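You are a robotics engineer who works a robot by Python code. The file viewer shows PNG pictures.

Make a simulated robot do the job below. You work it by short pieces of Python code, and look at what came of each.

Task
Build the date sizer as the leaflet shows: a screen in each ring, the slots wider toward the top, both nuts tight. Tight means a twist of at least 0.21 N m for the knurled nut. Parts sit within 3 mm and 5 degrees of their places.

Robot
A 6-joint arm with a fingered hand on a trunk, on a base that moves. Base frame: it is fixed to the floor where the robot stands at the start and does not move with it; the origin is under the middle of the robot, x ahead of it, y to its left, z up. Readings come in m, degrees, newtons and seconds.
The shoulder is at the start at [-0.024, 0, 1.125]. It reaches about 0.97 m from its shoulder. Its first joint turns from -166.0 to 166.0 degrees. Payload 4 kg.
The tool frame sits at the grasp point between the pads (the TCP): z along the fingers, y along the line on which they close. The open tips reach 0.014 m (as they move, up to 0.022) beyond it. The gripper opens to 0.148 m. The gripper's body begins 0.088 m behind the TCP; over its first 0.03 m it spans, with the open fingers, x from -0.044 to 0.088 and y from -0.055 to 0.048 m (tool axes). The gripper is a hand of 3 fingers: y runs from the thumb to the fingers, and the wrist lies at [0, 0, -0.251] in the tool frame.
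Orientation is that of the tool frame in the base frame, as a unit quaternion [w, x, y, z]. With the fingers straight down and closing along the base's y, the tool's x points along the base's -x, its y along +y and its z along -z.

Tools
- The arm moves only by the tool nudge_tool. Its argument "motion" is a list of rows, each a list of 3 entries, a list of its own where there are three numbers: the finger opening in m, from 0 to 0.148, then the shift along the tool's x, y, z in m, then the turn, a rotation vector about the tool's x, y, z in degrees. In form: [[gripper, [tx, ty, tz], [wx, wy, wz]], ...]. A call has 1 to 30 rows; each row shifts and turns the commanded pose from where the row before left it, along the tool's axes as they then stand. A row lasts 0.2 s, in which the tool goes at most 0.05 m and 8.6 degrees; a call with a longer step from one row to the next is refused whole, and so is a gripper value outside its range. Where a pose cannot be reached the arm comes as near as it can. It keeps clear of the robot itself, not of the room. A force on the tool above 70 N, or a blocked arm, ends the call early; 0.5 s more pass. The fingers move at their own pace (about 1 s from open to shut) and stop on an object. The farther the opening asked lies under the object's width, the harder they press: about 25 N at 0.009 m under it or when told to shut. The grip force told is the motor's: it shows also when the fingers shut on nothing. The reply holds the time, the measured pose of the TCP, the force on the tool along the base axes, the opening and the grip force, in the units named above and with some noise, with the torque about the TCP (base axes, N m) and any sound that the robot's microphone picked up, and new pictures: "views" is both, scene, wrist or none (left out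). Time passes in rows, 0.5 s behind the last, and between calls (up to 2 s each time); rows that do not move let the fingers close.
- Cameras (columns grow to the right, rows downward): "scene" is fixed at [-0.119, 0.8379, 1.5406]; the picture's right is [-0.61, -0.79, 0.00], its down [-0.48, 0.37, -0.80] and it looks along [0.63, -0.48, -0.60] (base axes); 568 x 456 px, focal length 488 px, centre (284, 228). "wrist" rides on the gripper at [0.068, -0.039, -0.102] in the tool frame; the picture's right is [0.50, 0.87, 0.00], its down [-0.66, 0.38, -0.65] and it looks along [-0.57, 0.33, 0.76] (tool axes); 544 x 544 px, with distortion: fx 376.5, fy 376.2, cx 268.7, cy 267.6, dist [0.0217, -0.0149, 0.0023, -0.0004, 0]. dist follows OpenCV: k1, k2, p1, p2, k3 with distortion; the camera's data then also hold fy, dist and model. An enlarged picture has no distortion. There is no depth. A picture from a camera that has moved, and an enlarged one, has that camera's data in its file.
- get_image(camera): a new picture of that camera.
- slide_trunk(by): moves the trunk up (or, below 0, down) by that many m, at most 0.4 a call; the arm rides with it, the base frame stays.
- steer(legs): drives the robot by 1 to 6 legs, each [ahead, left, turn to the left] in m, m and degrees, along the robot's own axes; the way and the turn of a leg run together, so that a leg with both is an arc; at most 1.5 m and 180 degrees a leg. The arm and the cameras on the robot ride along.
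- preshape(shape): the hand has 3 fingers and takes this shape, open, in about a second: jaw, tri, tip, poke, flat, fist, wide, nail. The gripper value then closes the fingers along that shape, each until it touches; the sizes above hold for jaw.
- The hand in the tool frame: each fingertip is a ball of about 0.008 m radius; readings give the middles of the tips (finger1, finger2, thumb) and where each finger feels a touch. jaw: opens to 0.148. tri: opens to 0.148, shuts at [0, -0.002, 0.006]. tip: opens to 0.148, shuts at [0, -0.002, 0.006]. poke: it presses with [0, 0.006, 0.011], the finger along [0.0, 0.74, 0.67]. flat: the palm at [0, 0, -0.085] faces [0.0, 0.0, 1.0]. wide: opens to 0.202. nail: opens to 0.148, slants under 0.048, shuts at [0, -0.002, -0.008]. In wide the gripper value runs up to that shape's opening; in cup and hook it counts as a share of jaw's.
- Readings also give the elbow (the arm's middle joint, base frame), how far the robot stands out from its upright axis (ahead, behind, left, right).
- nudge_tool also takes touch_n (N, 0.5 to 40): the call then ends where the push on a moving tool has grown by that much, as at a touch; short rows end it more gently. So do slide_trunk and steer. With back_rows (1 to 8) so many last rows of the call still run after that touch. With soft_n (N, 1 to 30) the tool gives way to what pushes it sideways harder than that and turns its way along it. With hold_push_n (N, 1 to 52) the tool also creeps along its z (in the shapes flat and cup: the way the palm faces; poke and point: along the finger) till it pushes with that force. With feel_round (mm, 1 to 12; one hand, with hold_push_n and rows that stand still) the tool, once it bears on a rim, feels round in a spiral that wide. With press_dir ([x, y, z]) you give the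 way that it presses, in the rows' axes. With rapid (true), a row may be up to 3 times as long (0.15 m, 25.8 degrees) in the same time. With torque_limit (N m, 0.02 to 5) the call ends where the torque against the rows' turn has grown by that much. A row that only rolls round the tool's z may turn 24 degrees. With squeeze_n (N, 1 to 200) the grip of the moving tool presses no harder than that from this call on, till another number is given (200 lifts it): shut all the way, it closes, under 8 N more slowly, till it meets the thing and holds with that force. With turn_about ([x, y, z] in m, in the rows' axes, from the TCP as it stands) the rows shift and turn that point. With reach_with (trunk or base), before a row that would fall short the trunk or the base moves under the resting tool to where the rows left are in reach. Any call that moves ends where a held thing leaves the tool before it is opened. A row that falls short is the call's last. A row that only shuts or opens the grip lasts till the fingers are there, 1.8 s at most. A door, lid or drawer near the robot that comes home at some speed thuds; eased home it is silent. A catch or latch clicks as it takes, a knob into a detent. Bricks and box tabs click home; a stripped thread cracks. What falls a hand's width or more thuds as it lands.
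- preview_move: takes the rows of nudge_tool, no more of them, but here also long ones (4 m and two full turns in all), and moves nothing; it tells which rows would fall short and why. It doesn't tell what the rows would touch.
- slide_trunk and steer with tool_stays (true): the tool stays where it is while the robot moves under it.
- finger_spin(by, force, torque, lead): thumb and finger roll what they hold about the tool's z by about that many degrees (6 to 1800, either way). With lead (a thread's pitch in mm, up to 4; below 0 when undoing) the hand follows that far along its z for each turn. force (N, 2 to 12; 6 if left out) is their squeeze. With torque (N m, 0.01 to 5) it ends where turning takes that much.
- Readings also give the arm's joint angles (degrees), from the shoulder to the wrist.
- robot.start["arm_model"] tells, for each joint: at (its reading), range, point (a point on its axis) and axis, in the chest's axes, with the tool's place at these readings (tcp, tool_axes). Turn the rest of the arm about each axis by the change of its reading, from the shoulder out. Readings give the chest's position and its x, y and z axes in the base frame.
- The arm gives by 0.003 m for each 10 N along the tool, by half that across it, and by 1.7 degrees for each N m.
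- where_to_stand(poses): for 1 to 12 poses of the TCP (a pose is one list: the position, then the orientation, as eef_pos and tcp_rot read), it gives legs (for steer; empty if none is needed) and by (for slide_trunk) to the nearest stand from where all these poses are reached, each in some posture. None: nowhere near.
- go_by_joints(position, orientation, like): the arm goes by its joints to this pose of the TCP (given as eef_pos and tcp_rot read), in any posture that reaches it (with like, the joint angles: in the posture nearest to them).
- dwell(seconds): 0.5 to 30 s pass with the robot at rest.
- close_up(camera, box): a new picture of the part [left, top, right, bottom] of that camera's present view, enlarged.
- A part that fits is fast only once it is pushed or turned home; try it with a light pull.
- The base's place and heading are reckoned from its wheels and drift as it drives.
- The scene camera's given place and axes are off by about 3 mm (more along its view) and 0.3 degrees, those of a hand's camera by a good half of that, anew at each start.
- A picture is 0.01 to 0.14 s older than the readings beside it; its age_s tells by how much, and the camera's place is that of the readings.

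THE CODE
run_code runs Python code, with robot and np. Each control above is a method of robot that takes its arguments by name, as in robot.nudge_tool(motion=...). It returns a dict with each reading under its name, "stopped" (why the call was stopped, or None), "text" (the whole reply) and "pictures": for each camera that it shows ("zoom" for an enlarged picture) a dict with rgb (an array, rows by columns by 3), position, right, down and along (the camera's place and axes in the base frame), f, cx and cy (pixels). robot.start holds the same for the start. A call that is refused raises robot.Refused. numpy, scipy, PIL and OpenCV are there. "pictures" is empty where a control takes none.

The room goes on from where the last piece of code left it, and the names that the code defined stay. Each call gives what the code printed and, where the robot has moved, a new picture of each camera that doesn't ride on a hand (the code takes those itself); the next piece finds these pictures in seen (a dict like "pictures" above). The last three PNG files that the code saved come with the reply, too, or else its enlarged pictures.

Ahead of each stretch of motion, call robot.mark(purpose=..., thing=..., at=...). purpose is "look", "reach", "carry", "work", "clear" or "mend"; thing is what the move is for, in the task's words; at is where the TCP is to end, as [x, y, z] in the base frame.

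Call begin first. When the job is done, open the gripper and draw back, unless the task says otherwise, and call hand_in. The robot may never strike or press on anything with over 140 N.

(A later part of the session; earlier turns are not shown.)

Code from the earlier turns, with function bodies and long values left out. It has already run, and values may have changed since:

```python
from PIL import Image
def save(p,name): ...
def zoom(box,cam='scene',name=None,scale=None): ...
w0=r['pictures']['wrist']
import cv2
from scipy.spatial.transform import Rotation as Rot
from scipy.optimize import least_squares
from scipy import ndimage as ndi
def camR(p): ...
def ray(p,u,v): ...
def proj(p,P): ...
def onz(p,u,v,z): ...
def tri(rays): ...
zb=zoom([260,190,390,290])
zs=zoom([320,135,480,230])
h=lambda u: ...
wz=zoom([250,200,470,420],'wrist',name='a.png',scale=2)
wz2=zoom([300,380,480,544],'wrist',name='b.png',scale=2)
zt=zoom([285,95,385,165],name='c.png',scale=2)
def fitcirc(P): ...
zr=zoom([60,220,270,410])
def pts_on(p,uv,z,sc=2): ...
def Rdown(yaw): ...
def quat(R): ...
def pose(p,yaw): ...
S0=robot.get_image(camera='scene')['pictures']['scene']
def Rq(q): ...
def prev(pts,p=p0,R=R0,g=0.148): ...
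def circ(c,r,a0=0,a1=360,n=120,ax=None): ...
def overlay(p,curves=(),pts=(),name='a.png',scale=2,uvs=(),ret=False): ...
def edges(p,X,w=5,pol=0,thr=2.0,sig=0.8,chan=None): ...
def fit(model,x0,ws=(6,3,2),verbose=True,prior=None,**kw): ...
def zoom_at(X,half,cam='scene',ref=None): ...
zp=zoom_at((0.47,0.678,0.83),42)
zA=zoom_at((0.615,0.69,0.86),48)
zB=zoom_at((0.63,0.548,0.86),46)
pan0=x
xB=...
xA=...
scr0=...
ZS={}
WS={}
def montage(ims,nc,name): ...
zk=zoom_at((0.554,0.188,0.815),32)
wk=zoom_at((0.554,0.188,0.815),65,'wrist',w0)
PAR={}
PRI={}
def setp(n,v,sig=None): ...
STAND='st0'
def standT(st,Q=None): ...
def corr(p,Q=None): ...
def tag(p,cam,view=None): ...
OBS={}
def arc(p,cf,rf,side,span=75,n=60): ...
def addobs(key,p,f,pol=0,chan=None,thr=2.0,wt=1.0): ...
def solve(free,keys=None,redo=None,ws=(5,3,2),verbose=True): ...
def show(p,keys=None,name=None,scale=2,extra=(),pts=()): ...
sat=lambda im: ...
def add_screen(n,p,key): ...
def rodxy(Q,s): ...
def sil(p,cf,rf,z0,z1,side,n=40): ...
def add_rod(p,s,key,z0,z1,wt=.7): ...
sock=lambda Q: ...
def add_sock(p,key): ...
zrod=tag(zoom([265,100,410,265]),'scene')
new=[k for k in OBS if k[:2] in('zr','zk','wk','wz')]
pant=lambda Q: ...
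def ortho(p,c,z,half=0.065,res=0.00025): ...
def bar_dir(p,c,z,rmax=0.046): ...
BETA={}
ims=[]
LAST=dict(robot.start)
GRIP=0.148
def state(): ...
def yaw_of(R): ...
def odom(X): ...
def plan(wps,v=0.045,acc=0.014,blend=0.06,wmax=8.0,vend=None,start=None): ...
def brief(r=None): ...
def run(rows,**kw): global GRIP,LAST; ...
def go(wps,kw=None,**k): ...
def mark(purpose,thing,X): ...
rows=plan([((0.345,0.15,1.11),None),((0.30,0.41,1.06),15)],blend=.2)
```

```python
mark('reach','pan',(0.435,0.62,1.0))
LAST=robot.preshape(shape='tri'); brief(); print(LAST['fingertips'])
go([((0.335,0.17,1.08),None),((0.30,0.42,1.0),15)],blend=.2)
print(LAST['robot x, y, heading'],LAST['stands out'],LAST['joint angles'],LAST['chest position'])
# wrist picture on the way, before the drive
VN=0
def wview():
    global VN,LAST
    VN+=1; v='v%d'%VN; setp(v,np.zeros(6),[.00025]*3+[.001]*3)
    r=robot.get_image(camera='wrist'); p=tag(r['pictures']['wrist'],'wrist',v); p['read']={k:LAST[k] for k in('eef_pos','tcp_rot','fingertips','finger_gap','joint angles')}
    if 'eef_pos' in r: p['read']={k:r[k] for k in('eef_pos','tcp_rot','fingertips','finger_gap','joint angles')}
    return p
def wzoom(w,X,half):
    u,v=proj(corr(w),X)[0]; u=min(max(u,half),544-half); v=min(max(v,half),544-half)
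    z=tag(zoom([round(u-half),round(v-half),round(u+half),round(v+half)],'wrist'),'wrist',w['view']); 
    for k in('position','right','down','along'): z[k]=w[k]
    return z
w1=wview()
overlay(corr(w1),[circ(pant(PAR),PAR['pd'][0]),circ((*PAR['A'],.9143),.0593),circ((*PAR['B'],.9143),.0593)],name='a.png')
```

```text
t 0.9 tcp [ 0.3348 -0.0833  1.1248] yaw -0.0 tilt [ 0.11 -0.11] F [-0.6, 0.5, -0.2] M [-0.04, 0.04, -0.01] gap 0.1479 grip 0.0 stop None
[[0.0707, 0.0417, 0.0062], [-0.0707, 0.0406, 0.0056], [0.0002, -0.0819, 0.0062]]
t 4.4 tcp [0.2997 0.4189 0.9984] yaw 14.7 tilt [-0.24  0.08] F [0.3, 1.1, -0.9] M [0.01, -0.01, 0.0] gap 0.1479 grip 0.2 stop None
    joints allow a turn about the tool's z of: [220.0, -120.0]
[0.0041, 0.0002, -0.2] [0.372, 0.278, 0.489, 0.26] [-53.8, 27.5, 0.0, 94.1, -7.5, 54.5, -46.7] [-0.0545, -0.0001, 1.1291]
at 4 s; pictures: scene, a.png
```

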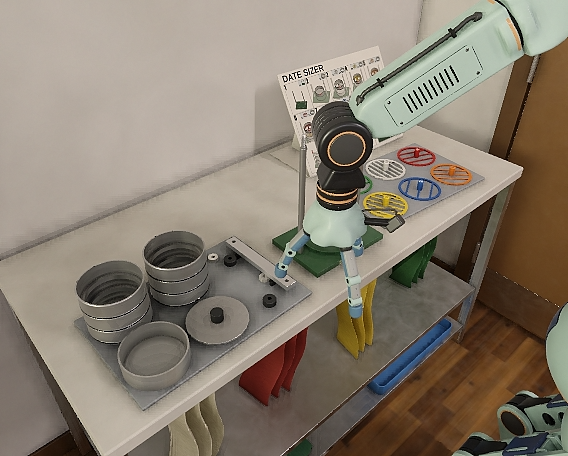

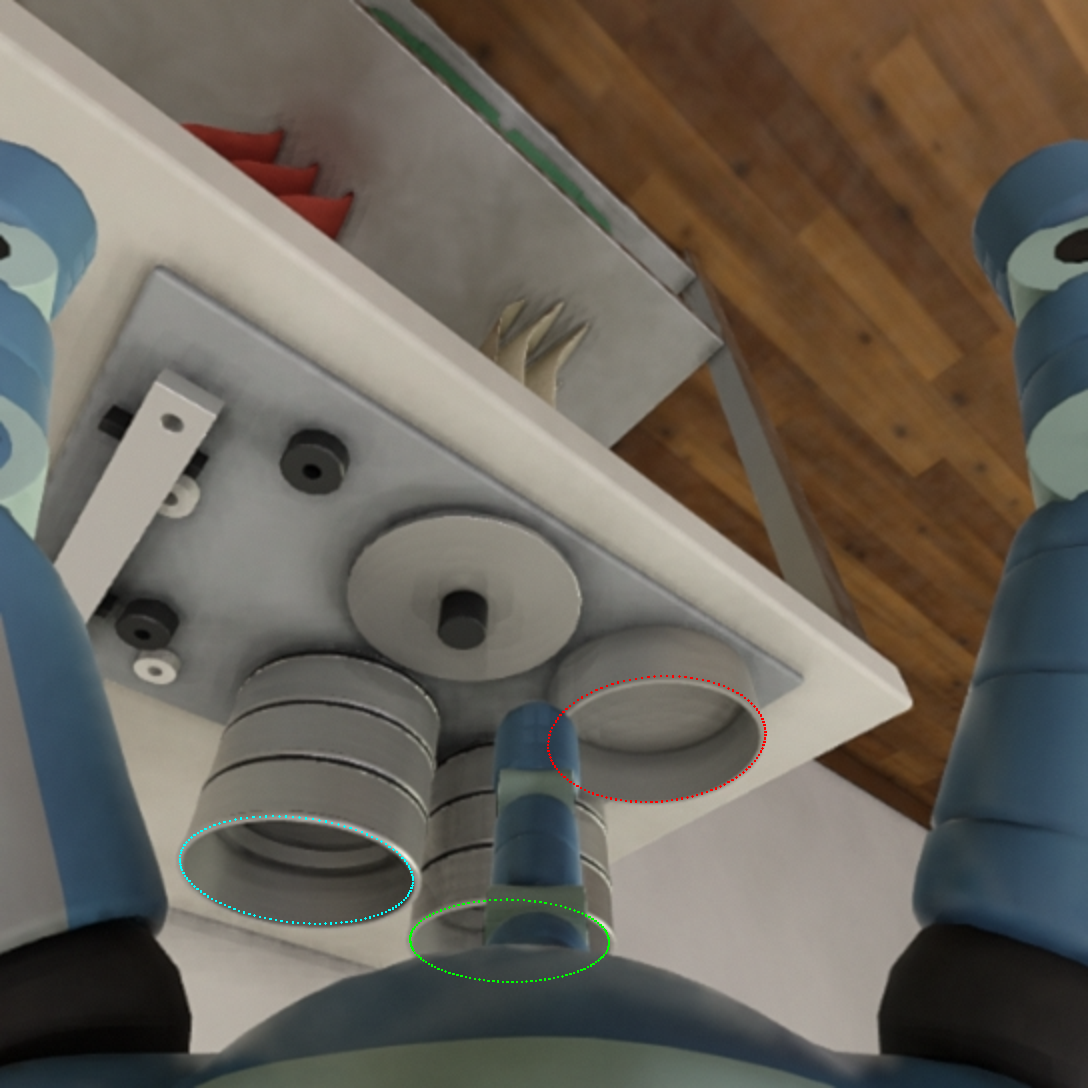

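```python
w1p=wzoom(w1,pant(PAR),62); w1B=wzoom(w1,(*PAR['B'],.9143),68); w1lid=wzoom(w1,(0.485,0.54,0.815),70)
w1n1=wzoom(w1,(0.475,0.435,0.815),46); w1n2=wzoom(w1,(0.62,0.43,0.815),46); w1bar=wzoom(w1,(0.50,0.38,0.825),55)
addobs('w1p_i',w1p,arc(w1p,pant,lambda Q:Q['pd'][1],'near',80),1); addobs('w1p_o',w1p,arc(w1p,pant,lambda Q:Q['pd'][0],'far',70),0)
addobs('w1B_i',w1B,arc(w1B,lambda Q:(*Q['B'],Q['zt'][0]+Q['hs'][0]),lambda Q:Q['pd'][1],'all'),1)
ALL=['sc','wc','zt','sd','base','bd','pan','pd','A','B','hs']+list(scr0)
solve(ALL+['v1'],redo=['w1p_i','w1p_o','w1B_i'],ws=(6,3,2))
montage([show(w1p,scale=1),show(w1B,scale=1),show(w1lid,scale=1),show(w1n1,scale=1),show(w1n2,scale=1),show(w1bar,scale=1)],3,'a.png')
zoom([240,80,440,330],name='b.png',scale=2)
```

```text
w1p_i:10/1.04 w1p_o:42/0.36 w1B_i:120/0.24
  sc [-0.002  -0.0003 -0.0008 -0.0018  0.0038  0.0012] +- [1.83 1.78 2.13 0.52 1.14 0.84]
  wc [ 0.0005 -0.0003 -0.0001 -0.0012 -0.0017  0.0005] +- [1.59 1.55 2.21 0.81 1.17 1.02]
  zt [0.8065] +- [2.15]
  sd [0.0581 0.0514 0.003 ] +- [0.1  0.09 0.13]
  base [0.5476 0.1908 1.6126] +- [2.05 1.91 1.66]
  bd [0.0899 0.007  0.8226 0.0679 0.0653] +- [0.15 0.06 2.13 0.19 0.19]
  pan [0.4699 0.6786] +- [2.07 2.1 ]
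  pd [0.0624 0.0592 0.0388] +- [0.15 0.14 0.46]
  A [0.601  0.6914] +- [2.27 2.21]
  B [0.6145 0.5529] +- [2.25 2.11]
  hs [0.1095] +- [0.44]
  white [ 0.6928 -0.1656] +- [2.26 2.04]
  yellow [ 0.5648 -0.0281] +- [2.09 1.9 ]
  orange [ 0.556  -0.2952] +- [2.15 1.94]
  red [ 0.6889 -0.2993] +- [2.29 2.08]
  green [ 0.6965 -0.0318] +- [2.24 2.03]
  blue [ 0.5609 -0.1618] +- [2.11 1.91]
at 4 s; pictures: a.png, b.png
```

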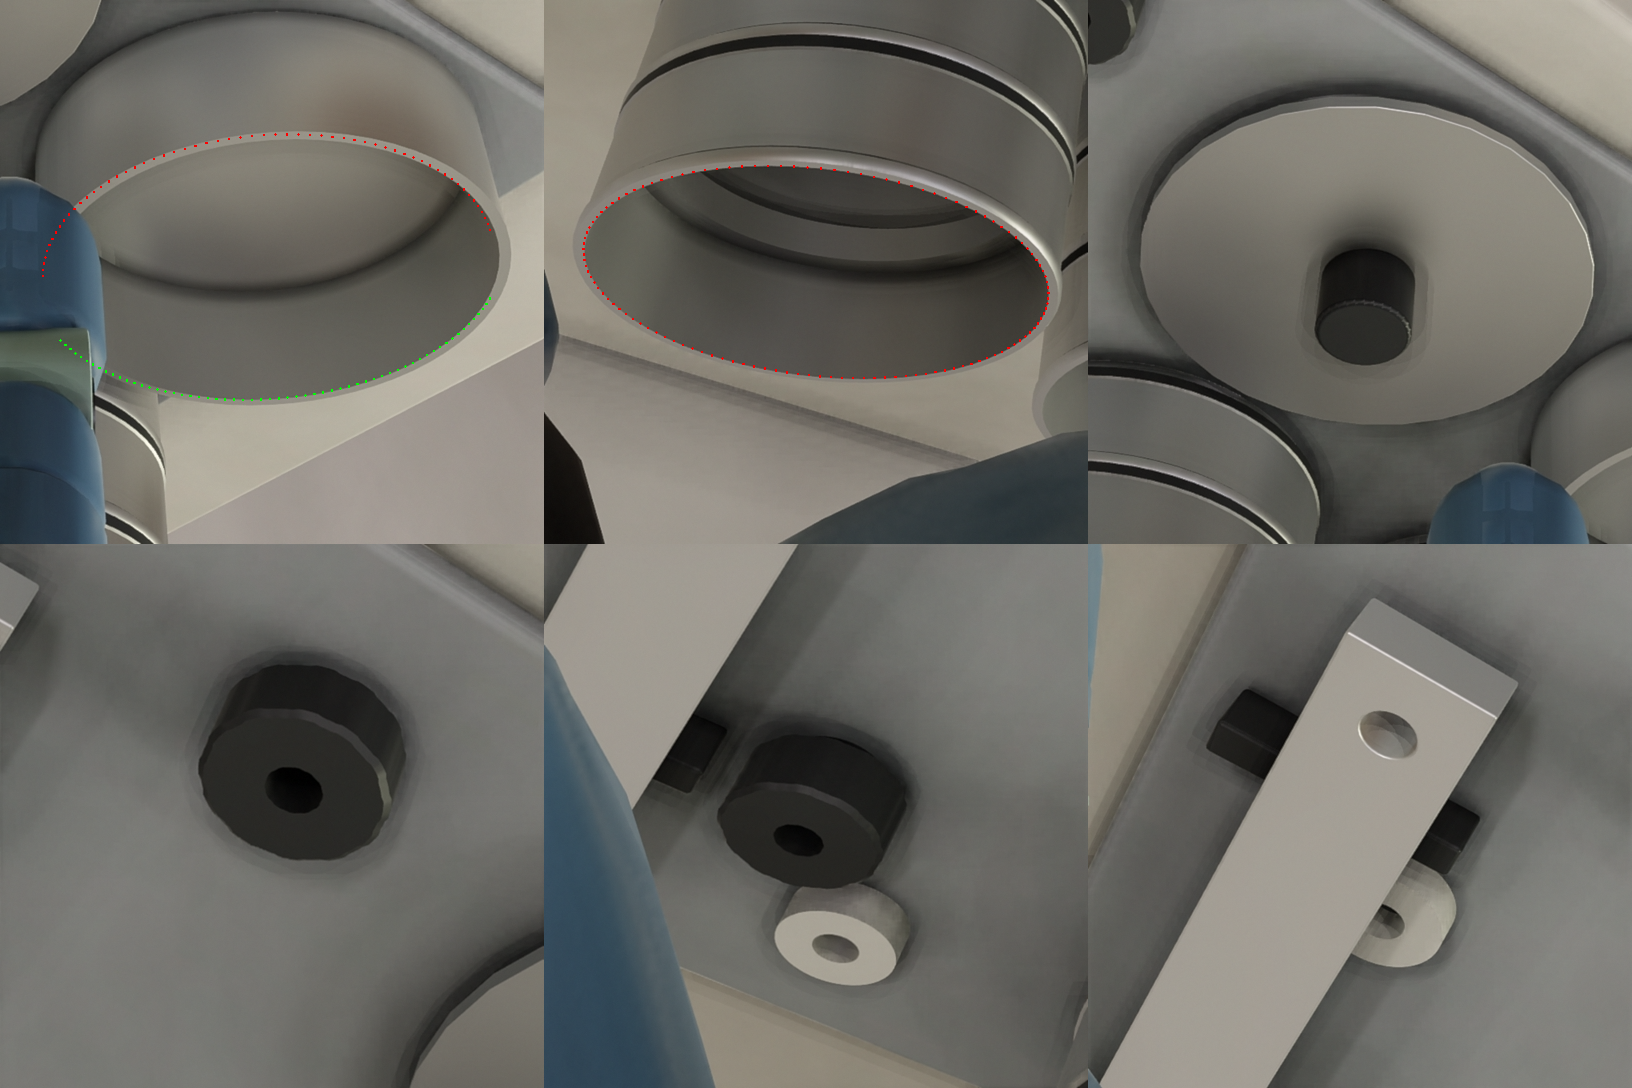

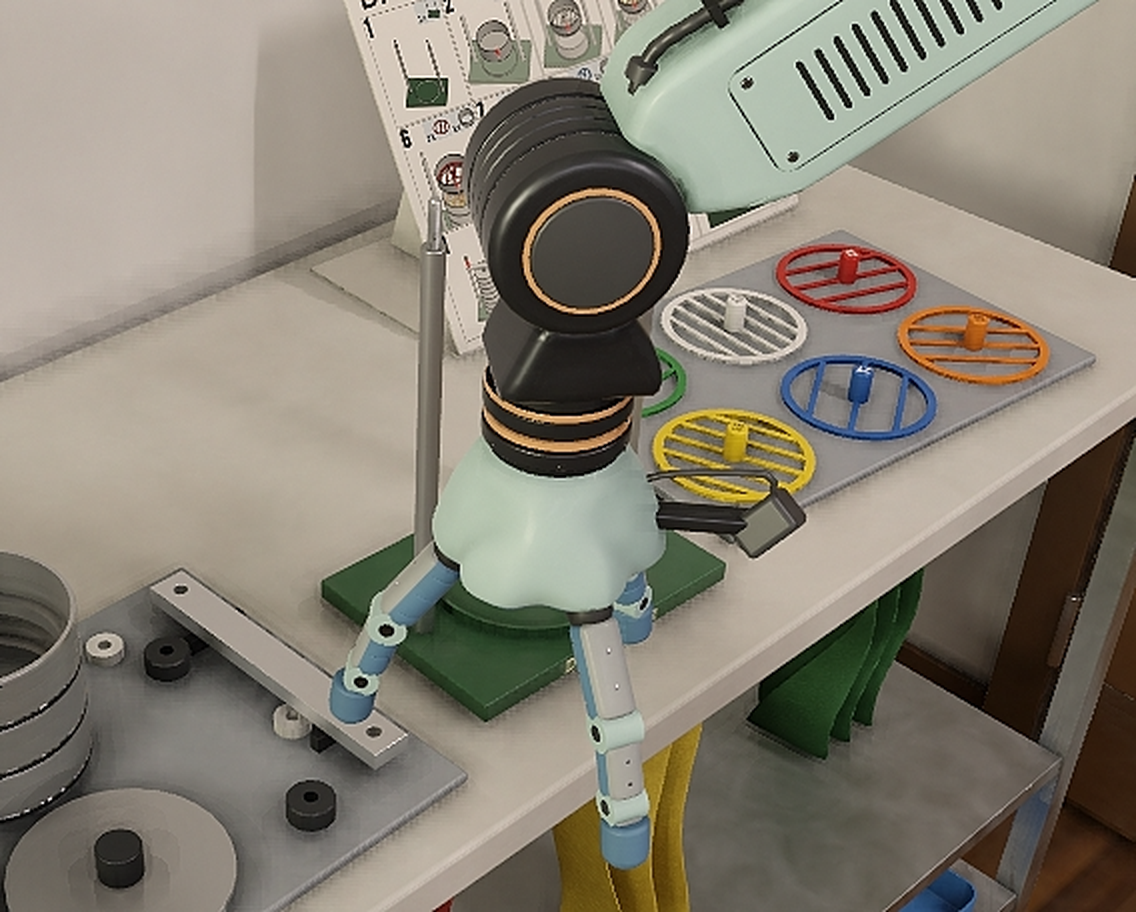

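```python
del OBS['zp_b'],OBS['w1p_o']
uv=proj(corr(zp),pant(PAR))[0]; PAR['pd'][2]=0.0412; PAR['pan']=onz(corr(zp),*uv,PAR['zt'][0]+0.0412)[:2]
addobs('w1p_i',w1p,arc(w1p,pant,lambda Q:Q['pd'][1],'all'),1)
solve(ALL+['v1'],redo=['w1p_i'],ws=(4,3,2))
AM=robot.start['arm_model']
def fk(r):
    q=np.array(r['joint angles'])-np.array(AM['at']); C=np.array(r['chest axes']).T; c0=np.array(r['chest position'])
    R=np.eye(3);t=np.zeros(3);out=[]
    for i in range(7):
        a=np.array(AM['axis'][i]);pt=np.array(AM['point'][i])
        out.append((C@(R@pt+t)+c0,C@R@a))
        if np.linalg.norm(a)>0:
            Ri=Rot.from_rotvec(a/np.linalg.norm(a)*np.radians(q[i])).as_matrix(); t=R@(pt-Ri@pt)+t; R=R@Ri
    return out,C@(R@np.array(AM['tcp'])+t)+c0
J,tcp=fk(LAST); print(tcp,J[5])
zz=tag(zoom([240,80,440,330]),'scene')
print(tri([ray(corr(zz),h(592),h(250)),J[5]])[0]-J[5][0])
ax=J[5][1]; e1=np.cross(ax,[0,0,1]);e1/=np.linalg.norm(e1); B=np.array([e1,np.cross(ax,e1),ax]).T
overlay(corr(zz),[circ(J[5][0]+ax*s,0.034,ax=B) for s in(-.04,0,.04)],pts=[J[5][0]],name='a.png')
show(w1p,name='b.png',scale=1.5)
```

```text
w1p_i:95/0.12
  sc [-0.0024 -0.0001 -0.0017 -0.0019  0.0041  0.0014] +- [1.78 1.78 2.26 0.53 1.13 0.81]
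  wc [ 0.0005 -0.0005 -0.0004 -0.0008 -0.0019  0.0007] +- [1.59 1.56 2.21 0.79 1.14 1.  ]
  zt [0.8061] +- [2.14]
  sd [0.0581 0.0514 0.003 ] +- [0.1  0.09 0.13]
  base [0.5476 0.1908 1.6123] +- [2.05 1.91 1.63]
  bd [0.0899 0.007  0.8222 0.068  0.0654] +- [0.15 0.06 2.13 0.19 0.19]
  pan [0.4689 0.6794] +- [2.04 2.09]
  pd [0.0624 0.0593 0.0401] +- [0.17 0.16 0.63]
  A [0.6017 0.6918] +- [2.26 2.22]
  B [0.6151 0.553 ] +- [2.25 2.1 ]
  hs [0.1091] +- [0.57]
  white [ 0.6927 -0.166 ] +- [2.26 2.03]
  yellow [ 0.5646 -0.0283] +- [2.09 1.89]
  orange [ 0.5557 -0.2957] +- [2.15 1.93]
  red [ 0.6888 -0.2998] +- [2.29 2.06]
  green [ 0.6964 -0.0321] +- [2.24 2.03]
  blue [ 0.5607 -0.1622] +- [2.11 1.9 ]
[0.301  0.419  0.9981] (array([0.3021, 0.4202, 1.2487]), array([-0.8477,  0.5303,  0.0009]))
[-0.0312  0.0194  0.0001]
at 4 s; pictures: a.png, b.png
```

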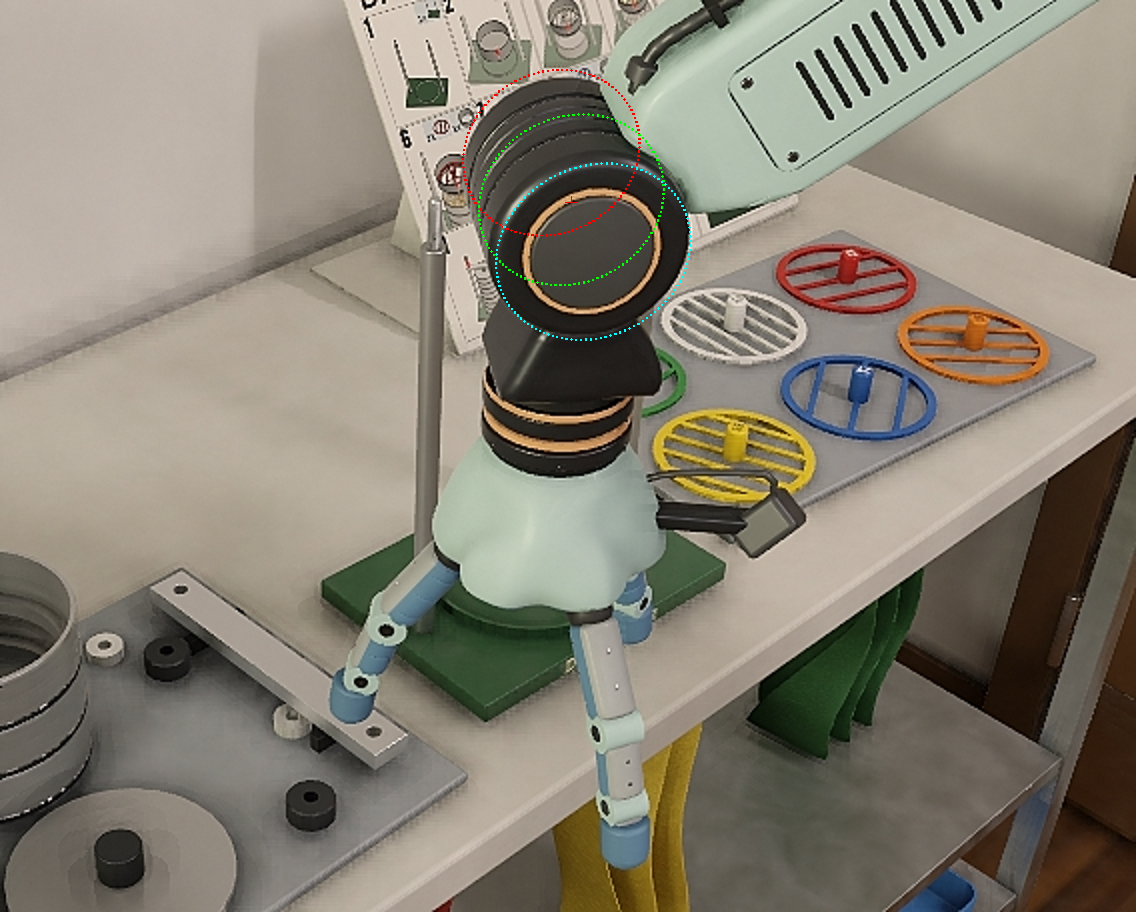

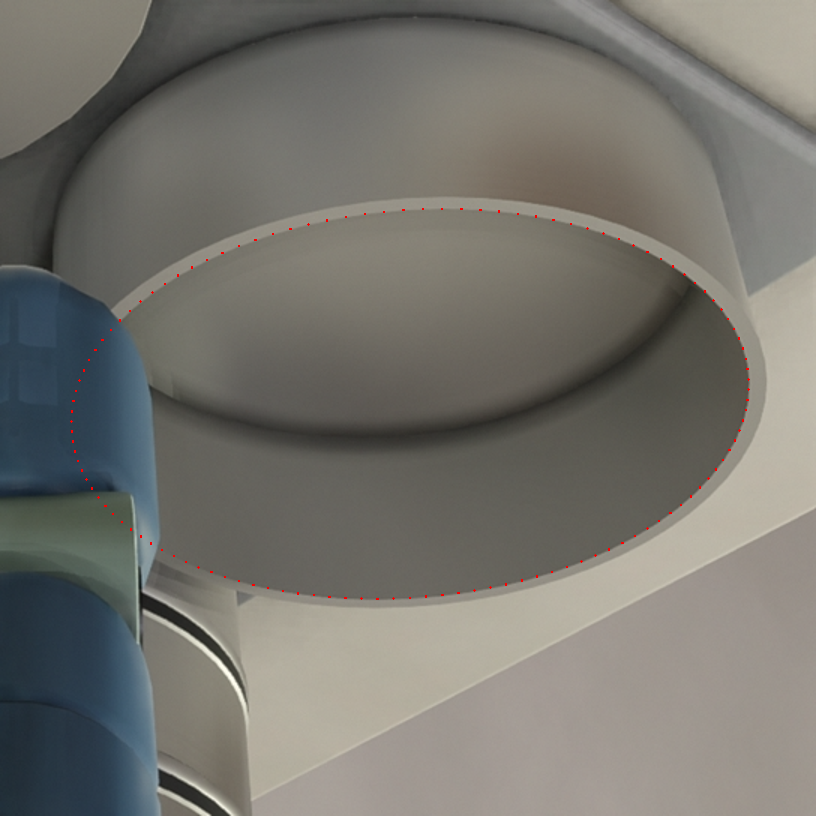

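```python
mark('reach','pan',(0.435,0.62,1.0))
LAST=robot.steer(legs=[[0.135,0.20,0]]); 
STAND='st1'; setp('st1',np.zeros(3),[.008,.008,.02]); brief(); print(LAST['robot x, y, heading'],LAST['stands out'],LAST['chest position'],LAST['chest axes'])
w2=wview()
overlay(corr(w2),[circ(pant(PAR),PAR['pd'][1]),circ((*PAR['A'],.9152),.0593),circ((*PAR['B'],.9152),.0593)],name='a.png')
```

```text
t 6.9 tcp [0.434  0.6143 0.9982] yaw 14.7 tilt [-0.13  0.1 ] F [-0.8, 0.4, -0.1] M [0.05, 0.02, 0.02] gap 0.1479 grip 0.0 stop None
[0.1291, 0.1971, 0.1] [0.371, 0.278, 0.488, 0.26] [0.0783, 0.1951, 1.1302] [[0.9912, -0.0015, -0.1322], [0.0016, 1.0, 0.0006], [0.1322, -0.0008, 0.9912]]
at 7 s; pictures: scene, a.png
```

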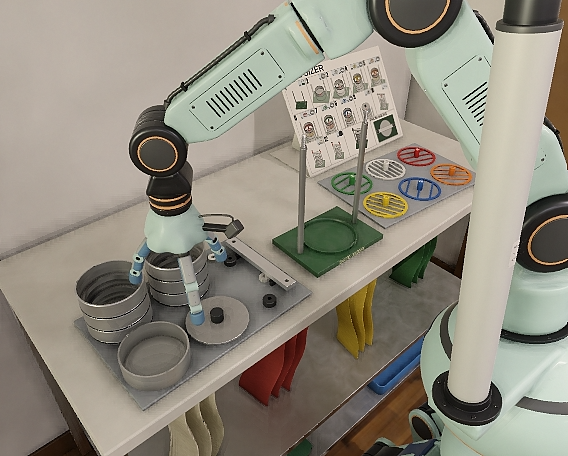

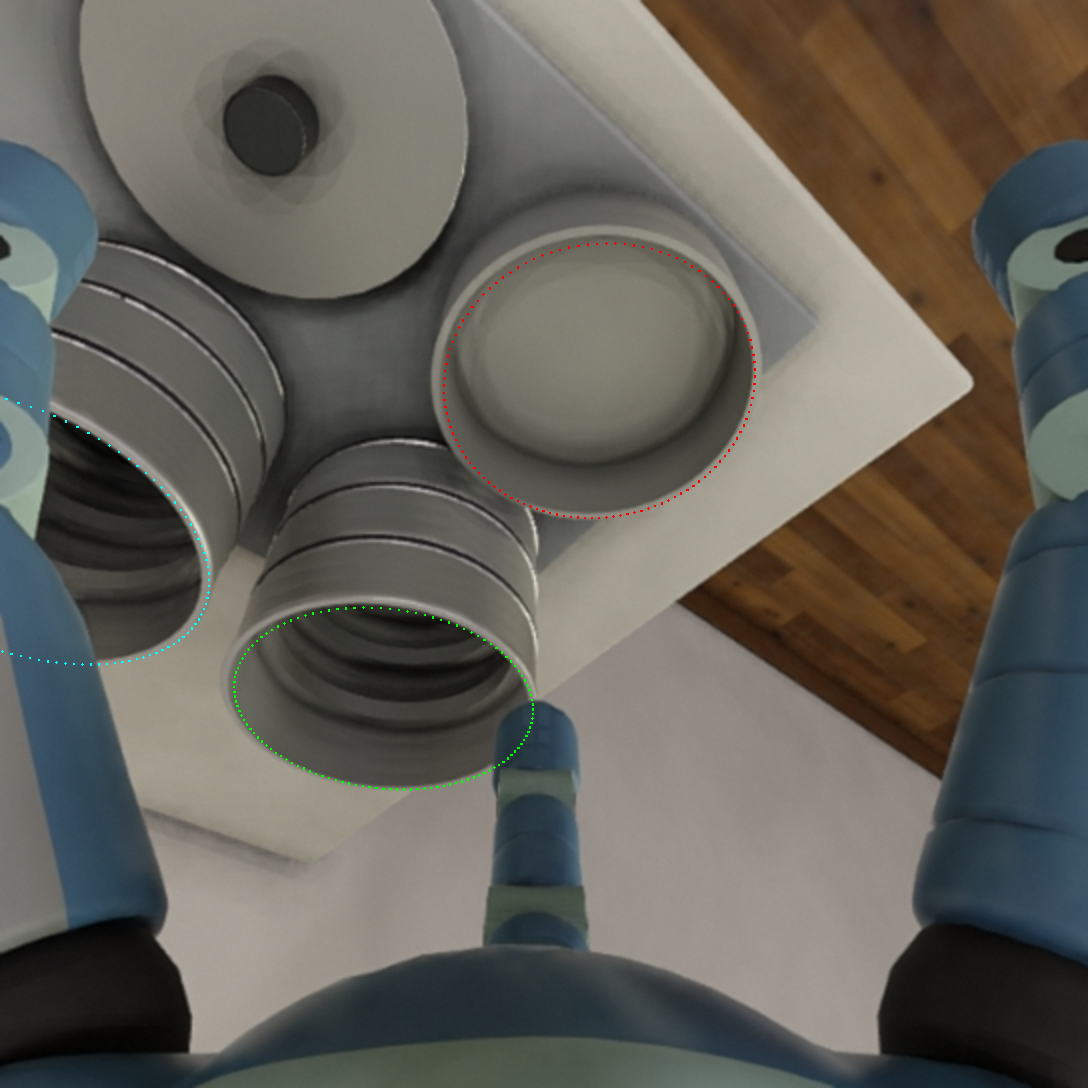

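```python
ringtop=lambda n,k=3:(lambda Q:(*Q[n],Q['zt'][0]+Q['hs'][0]-(3-k)*Q['pitch'][0]))
setp('pitch',0.034,.002)
w2p=wzoom(w2,pant(PAR),100); w2A=wzoom(w2,ringtop('A')(PAR),95); w2B=wzoom(w2,(0.585,0.57,.915),80); w2lid=wzoom(w2,(0.485,0.54,0.815),115)
addobs('w2p_i',w2p,arc(w2p,pant,lambda Q:Q['pd'][1],'all'),1)
addobs('w2A_i',w2A,arc(w2A,ringtop('A'),lambda Q:Q['pd'][1],'all'),1)
addobs('w2B_i',w2B,arc(w2B,ringtop('B'),lambda Q:Q['pd'][1],(20,160)),1)
new=['w2p_i','w2A_i','w2B_i']
solve(['st1','v2'],keys=new,ws=(14,8,4))
solve(ALL+['v1','v2','st1'],redo=new,ws=(4,2)); print(PAR['v1'],PAR['v2'])
montage([show(w2p,scale=1),show(w2A,scale=1),show(w2B,scale=1)],3,'a.png')
```

```text
w2p_i:116/0.14 w2A_i:107/0.17 w2B_i:48/0.14
  st1 [0.0015 0.0031 0.0002] +- [0.66 0.35 1.29]
w2p_i:116/0.12 w2A_i:106/0.13 w2B_i:48/0.11
  sc [-0.0024 -0.0004 -0.0011 -0.002   0.0042  0.0015] +- [1.78 1.77 2.21 0.52 1.11 0.79]
  wc [ 0.0007 -0.0005 -0.0003 -0.001  -0.0017  0.0009] +- [1.58 1.55 2.21 0.72 1.11 0.99]
  zt [0.8065] +- [2.13]
  sd [0.0581 0.0514 0.003 ] +- [0.1  0.08 0.13]
  base [0.5474 0.1908 1.6122] +- [2.05 1.9  1.61]
  bd [0.0899 0.007  0.8225 0.068  0.0654] +- [0.14 0.06 2.12 0.19 0.19]
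  pan [0.4685 0.6792] +- [2.03 2.07]
  pd [0.0623 0.0592 0.0405] +- [0.16 0.15 0.55]
  A [0.6012 0.6915] +- [2.22 2.2 ]
  B [0.6145 0.5529] +- [2.2  2.09]
  hs [0.1094] +- [0.49]
  white [ 0.6923 -0.1657] +- [2.24 2.02]
  yellow [ 0.5644 -0.0281] +- [2.08 1.89]
  orange [ 0.5554 -0.2952] +- [2.14 1.92]
  red [ 0.6883 -0.2993] +- [2.27 2.04]
  green [ 0.6961 -0.0319] +- [2.22 2.02]
  blue [ 0.5605 -0.1618] +- [2.1  1.89]
  st1 [0.0013 0.0028 0.0002] +- [0.96 0.79 1.54]
[-0.0001 -0.      0.0001 -0.0004  0.0006  0.0003] [ 0.      0.     -0.0002  0.0002  0.0007  0.    ]
at 7 s; pictures: a.png
```

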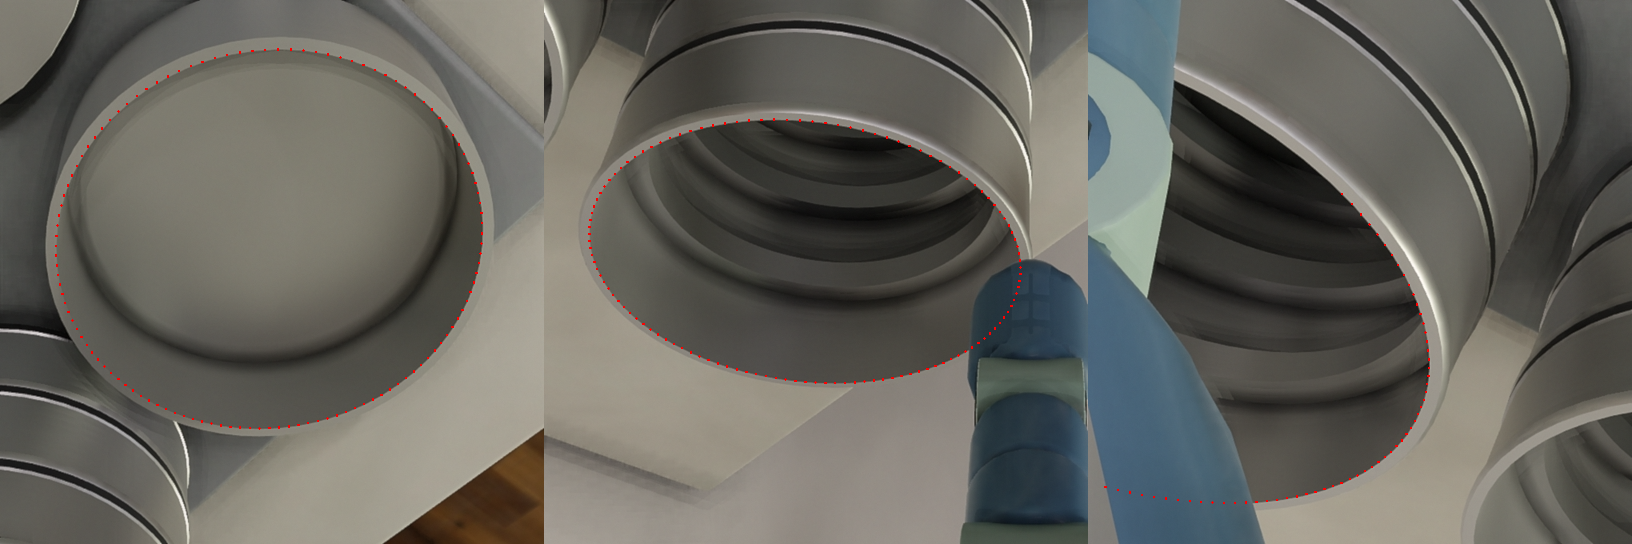

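```python
c=PAR['pan']; zg=pant(PAR)[2]-0.006
mark('reach','pan',(*c,zg))
go([((*c,0.905),25),((*c,zg),25)],blend=0.035,v=0.035)
w3=wview(); overlay(corr(w3),[circ(pant(PAR),PAR['pd'][1]),circ(ringtop('A')(PAR),.0593)],name='a.png')
zoom([90,260,240,400],name='b.png',scale=2)
```

```text
t 8.9 tcp [0.4695 0.6796 0.8438] yaw 25.0 tilt [-0.05  0.22] F [-0.5, 0.2, 0.0] M [-0.02, 0.02, -0.01] gap 0.1479 grip 0.1 stop None
    joints allow a turn about the tool's z of: [220.0, -110.0]
at 9 s; pictures: scene, a.png, b.png
```

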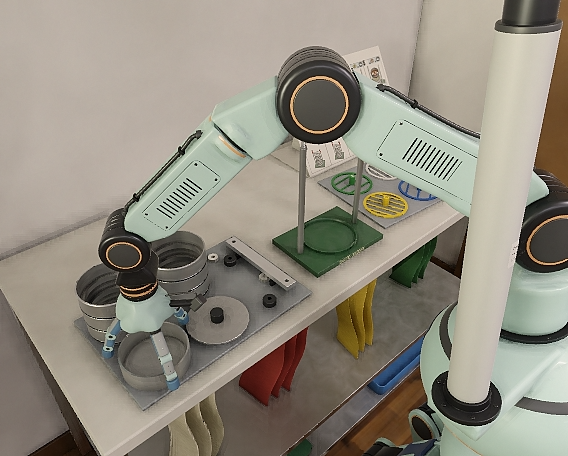

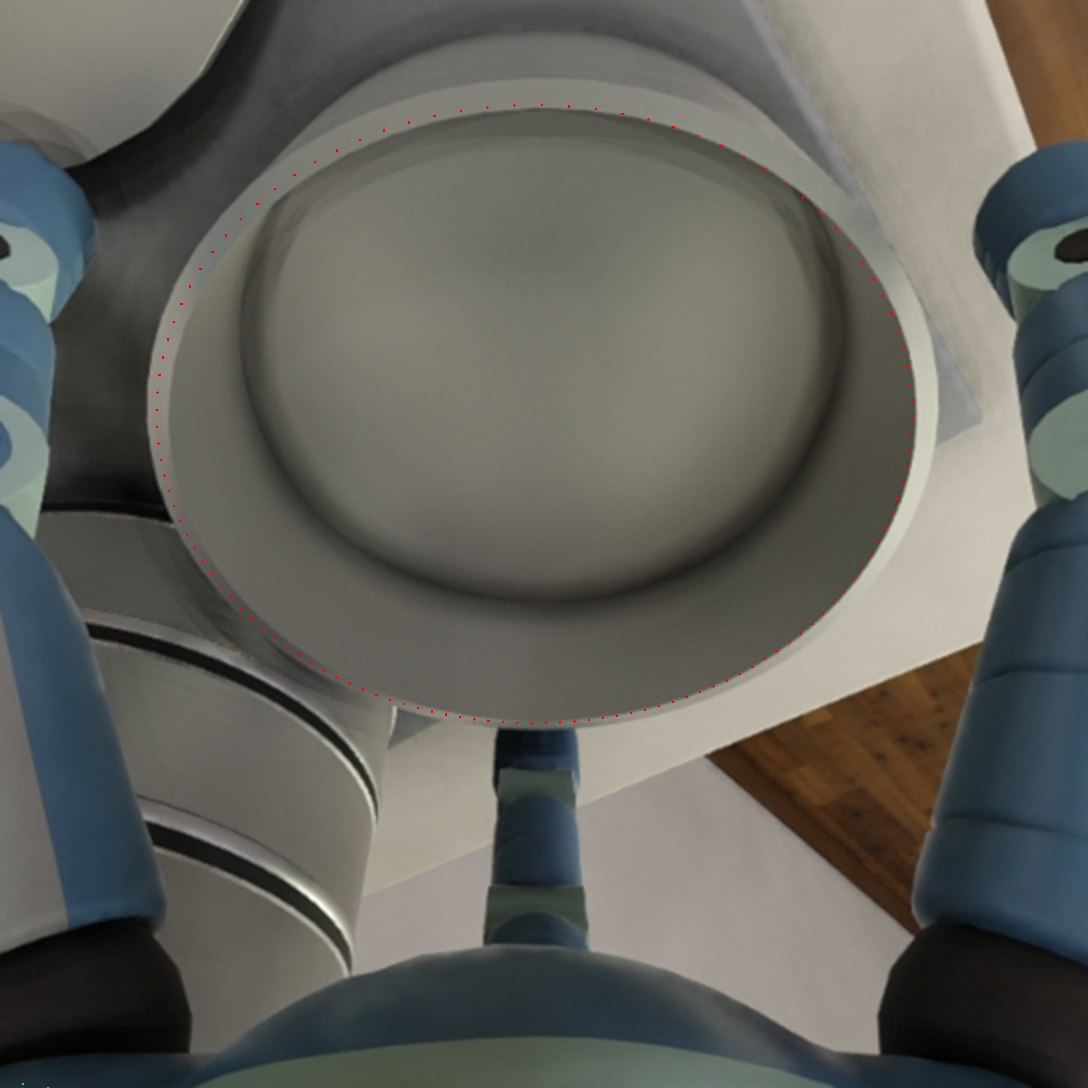

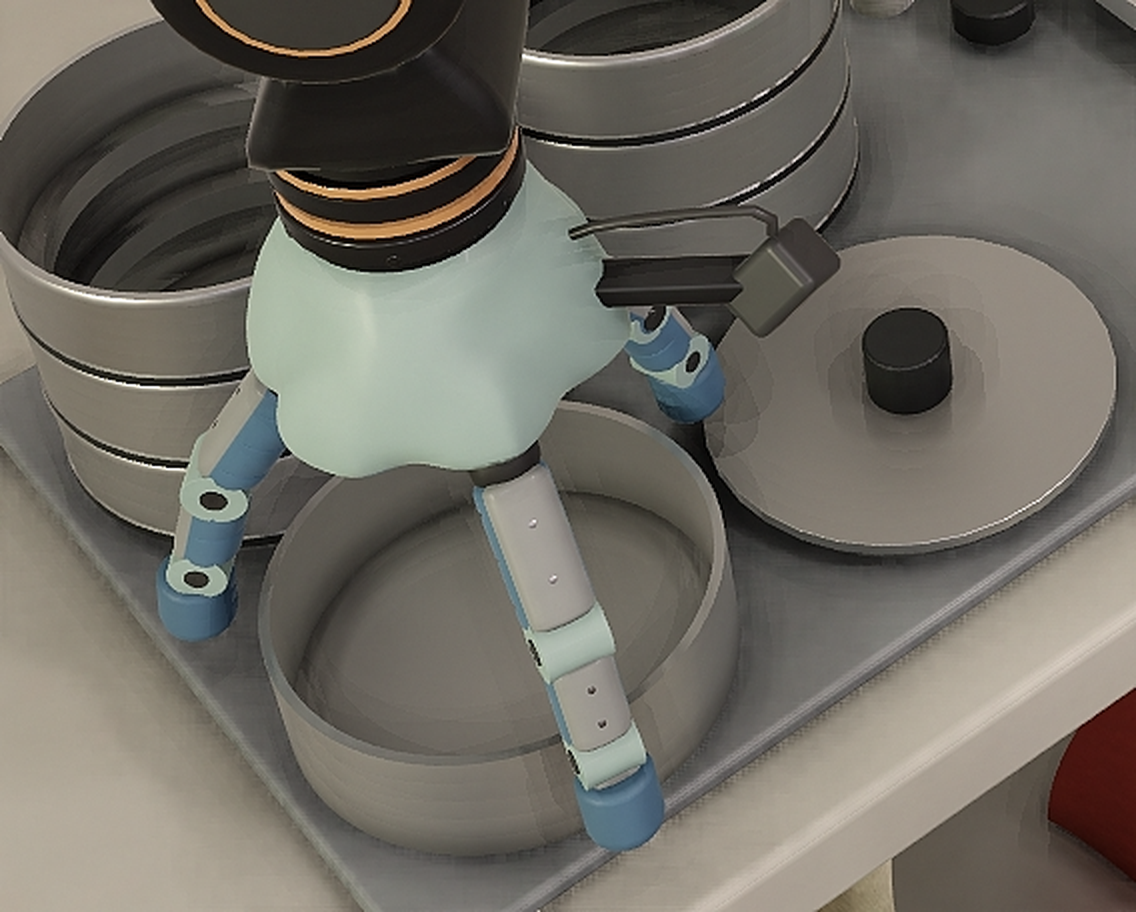

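```python
r=robot.get_image(camera='wrist'); print(r.keys()); print(r['text'])
print(w3['read'],w3['position'],r['pictures']['wrist']['position'],w3['age_s'])
print(LAST['chest position'],LAST['robot x, y, heading'],LAST['joint angles'])
w3=wview()
addobs('w3p_i',w3,arc(w3,pant,lambda Q:Q['pd'][1],'all'),1,wt=1.5)
addobs('w3p_o',w3,arc(w3,pant,lambda Q:Q['pd'][0],'near',100),0,wt=1.5)
solve([w3['view']],keys=['w3p_i'],ws=(6,4))
solve(ALL+['v1','v2',w3['view'],'st1'],redo=['w3p_i','w3p_o'],ws=(4,2)); print(PAR['v1'],PAR['v2'],PAR[w3['view']])
show(w3,name='a.png')
```

```text
dict_keys(['stopped', 'text', 'taken', 'pictures'])
taken
{'eef_pos': [0.4683, 0.6769, 0.8438], 'tcp_rot': [-0.002, -0.216, 0.976, 0.0], 'fingertips': [[0.0707, 0.0417, 0.0062], [-0.0707, 0.0406, 0.0056], [0.0002, -0.0819, 0.0062]], 'finger_gap': 0.1479, 'joint angles': [-53.2, 50.5, 0.0, 79.6, -8.4, 45.9, -56.3]} [0.4231 0.6128 0.9444] [0.4231 0.6128 0.9444] 0.098
[0.0792, 0.1972, 1.1287] [0.1293, 0.1975, 0.1] [-53.2, 50.5, 0.0, 79.6, -8.4, 45.9, -56.3]
w3p_i:95/0.20
w3p_i:95/0.10 w3p_o:56/0.14
  sc [-0.0008 -0.0005 -0.004  -0.0024  0.0036  0.0014] +- [1.52 1.72 1.8  0.5  0.96 0.76]
  wc [ 0.001  -0.0014 -0.0018 -0.0012 -0.0012  0.0007] +- [1.36 1.47 1.99 0.68 1.06 0.92]
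  zt [0.8067] +- [2.02]
  sd [0.0581 0.0514 0.003 ] +- [0.08 0.07 0.13]
  base [0.5459 0.1908 1.6124] +- [1.68 1.63 1.55]
  bd [0.09   0.007  0.8229 0.068  0.0655] +- [0.12 0.06 2.01 0.18 0.18]
  pan [0.4676 0.6795] +- [1.67 1.68]
  pd [0.0624 0.0594 0.0397] +- [0.11 0.1  0.44]
  A [0.6008 0.6919] +- [1.79 1.79]
  B [0.6142 0.5529] +- [1.75 1.76]
  hs [0.1088] +- [0.42]
  white [ 0.691 -0.166] +- [1.83 1.77]
  yellow [ 0.5629 -0.0283] +- [1.71 1.64]
  orange [ 0.554  -0.2956] +- [1.77 1.67]
  red [ 0.687  -0.2997] +- [1.86 1.79]
  green [ 0.6948 -0.0321] +- [1.81 1.76]
  blue [ 0.5591 -0.1622] +- [1.73 1.64]
  st1 [ 0.0018  0.0031 -0.0001] +- [0.93 0.65 1.5 ]
[-0.0001  0.      0.     -0.0006  0.0012  0.0003] [-0.0001  0.0002 -0.0003  0.0005  0.0015  0.0006] [ 0.0001 -0.0002  0.0002 -0.0001 -0.0003 -0.0003]
at 9 s; pictures: a.png
```

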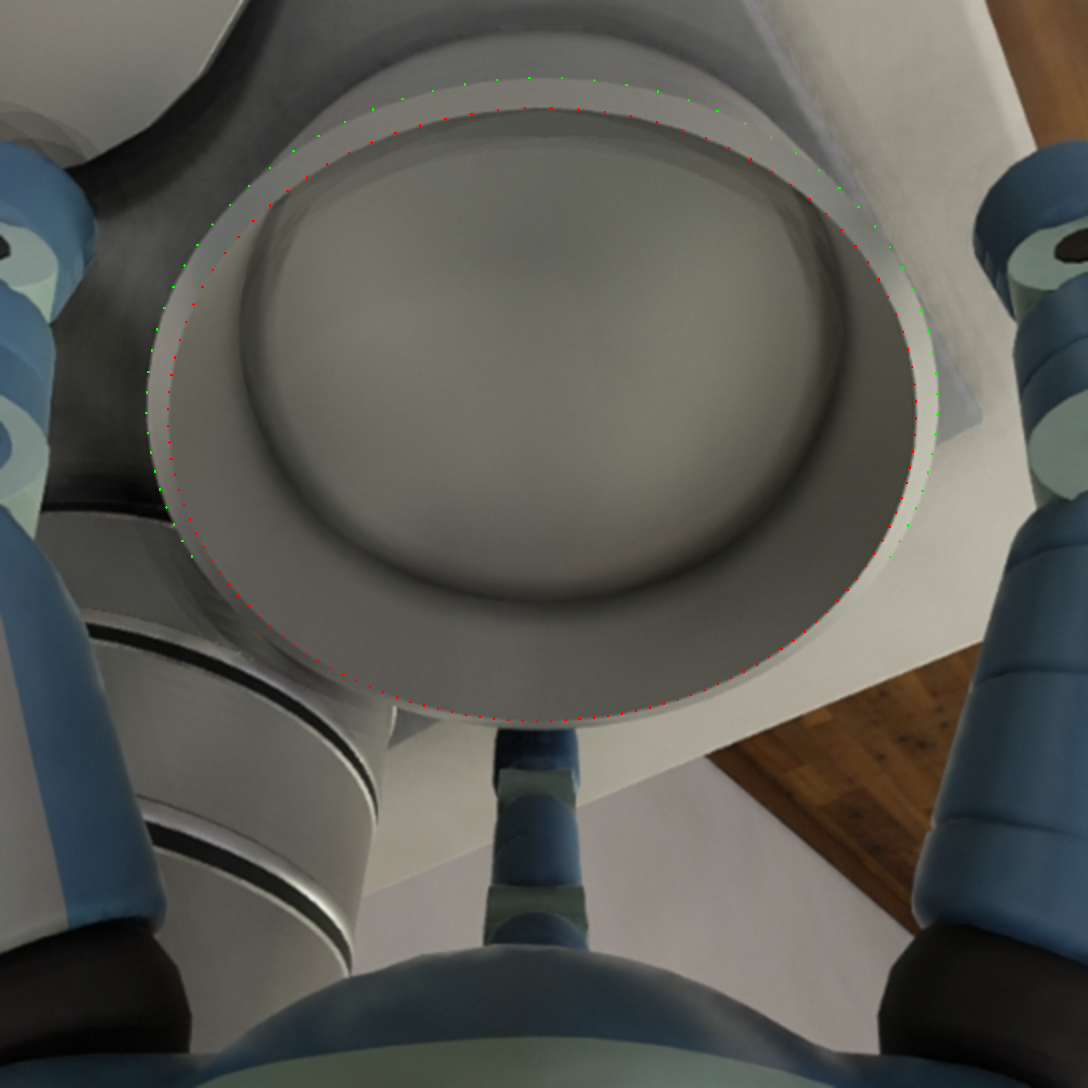

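```python
def still(n=1,g=None): return [[GRIP if g is None else g,[0,0,0],[0,0,0]] for _ in range(n)]
def step(X,yaw=None,g=None,n=1):
    p,R=state(); Rn=Rdown(yaw_of(R) if yaw is None else yaw); d=R.T@(np.array(X,float)-p); w=Rot.from_matrix(R.T@Rn).as_rotvec(degrees=True)
    return [[GRIP if g is None else g,[float(x) for x in d/n],[float(x) for x in w/n]] for _ in range(n)]
c=PAR['pan']; mark('reach','pan',(*c,0.8415))
run(step((*c,0.8415),25,0.140)+still(1,0.0)+still(1,0.0),squeeze_n=15)
print(LAST['fingertips']); print([l for l in LAST['text'].split('\n') if 'touch' in l or 'feel' in l])
w4=wview(); overlay(corr(w4),[circ(pant(PAR),PAR['pd'][1])],name='a.png')
zoom([90,280,220,400],name='b.png',scale=2)
```

```text
t 10.9 tcp [0.468  0.68   0.8417] yaw 25.0 tilt [-0.16  0.2 ] F [0.1, 0.0, 1.1] M [-0.09, -0.02, 0.01] gap 0.1199 grip 15.6 stop None
    mean force: [-0.21, 0.37, 0.48]
    touch: [[0.0518, 0.03, 0.0064], [-0.0554, 0.0318, 0.0066], [0.0004, -0.0629, 0.0039]]
    joints allow a turn about the tool's z of: [220.0, -110.0]
[[0.0566, 0.0329, 0.0054], [-0.0595, 0.0351, 0.0058], [-0.0005, -0.0678, 0.0065]]
['touch: [[0.0518, 0.03, 0.0064], [-0.0554, 0.0318, 0.0066], [0.0004, -0.0629, 0.0039]]']
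at 11 s; pictures: scene, a.png, b.png
```

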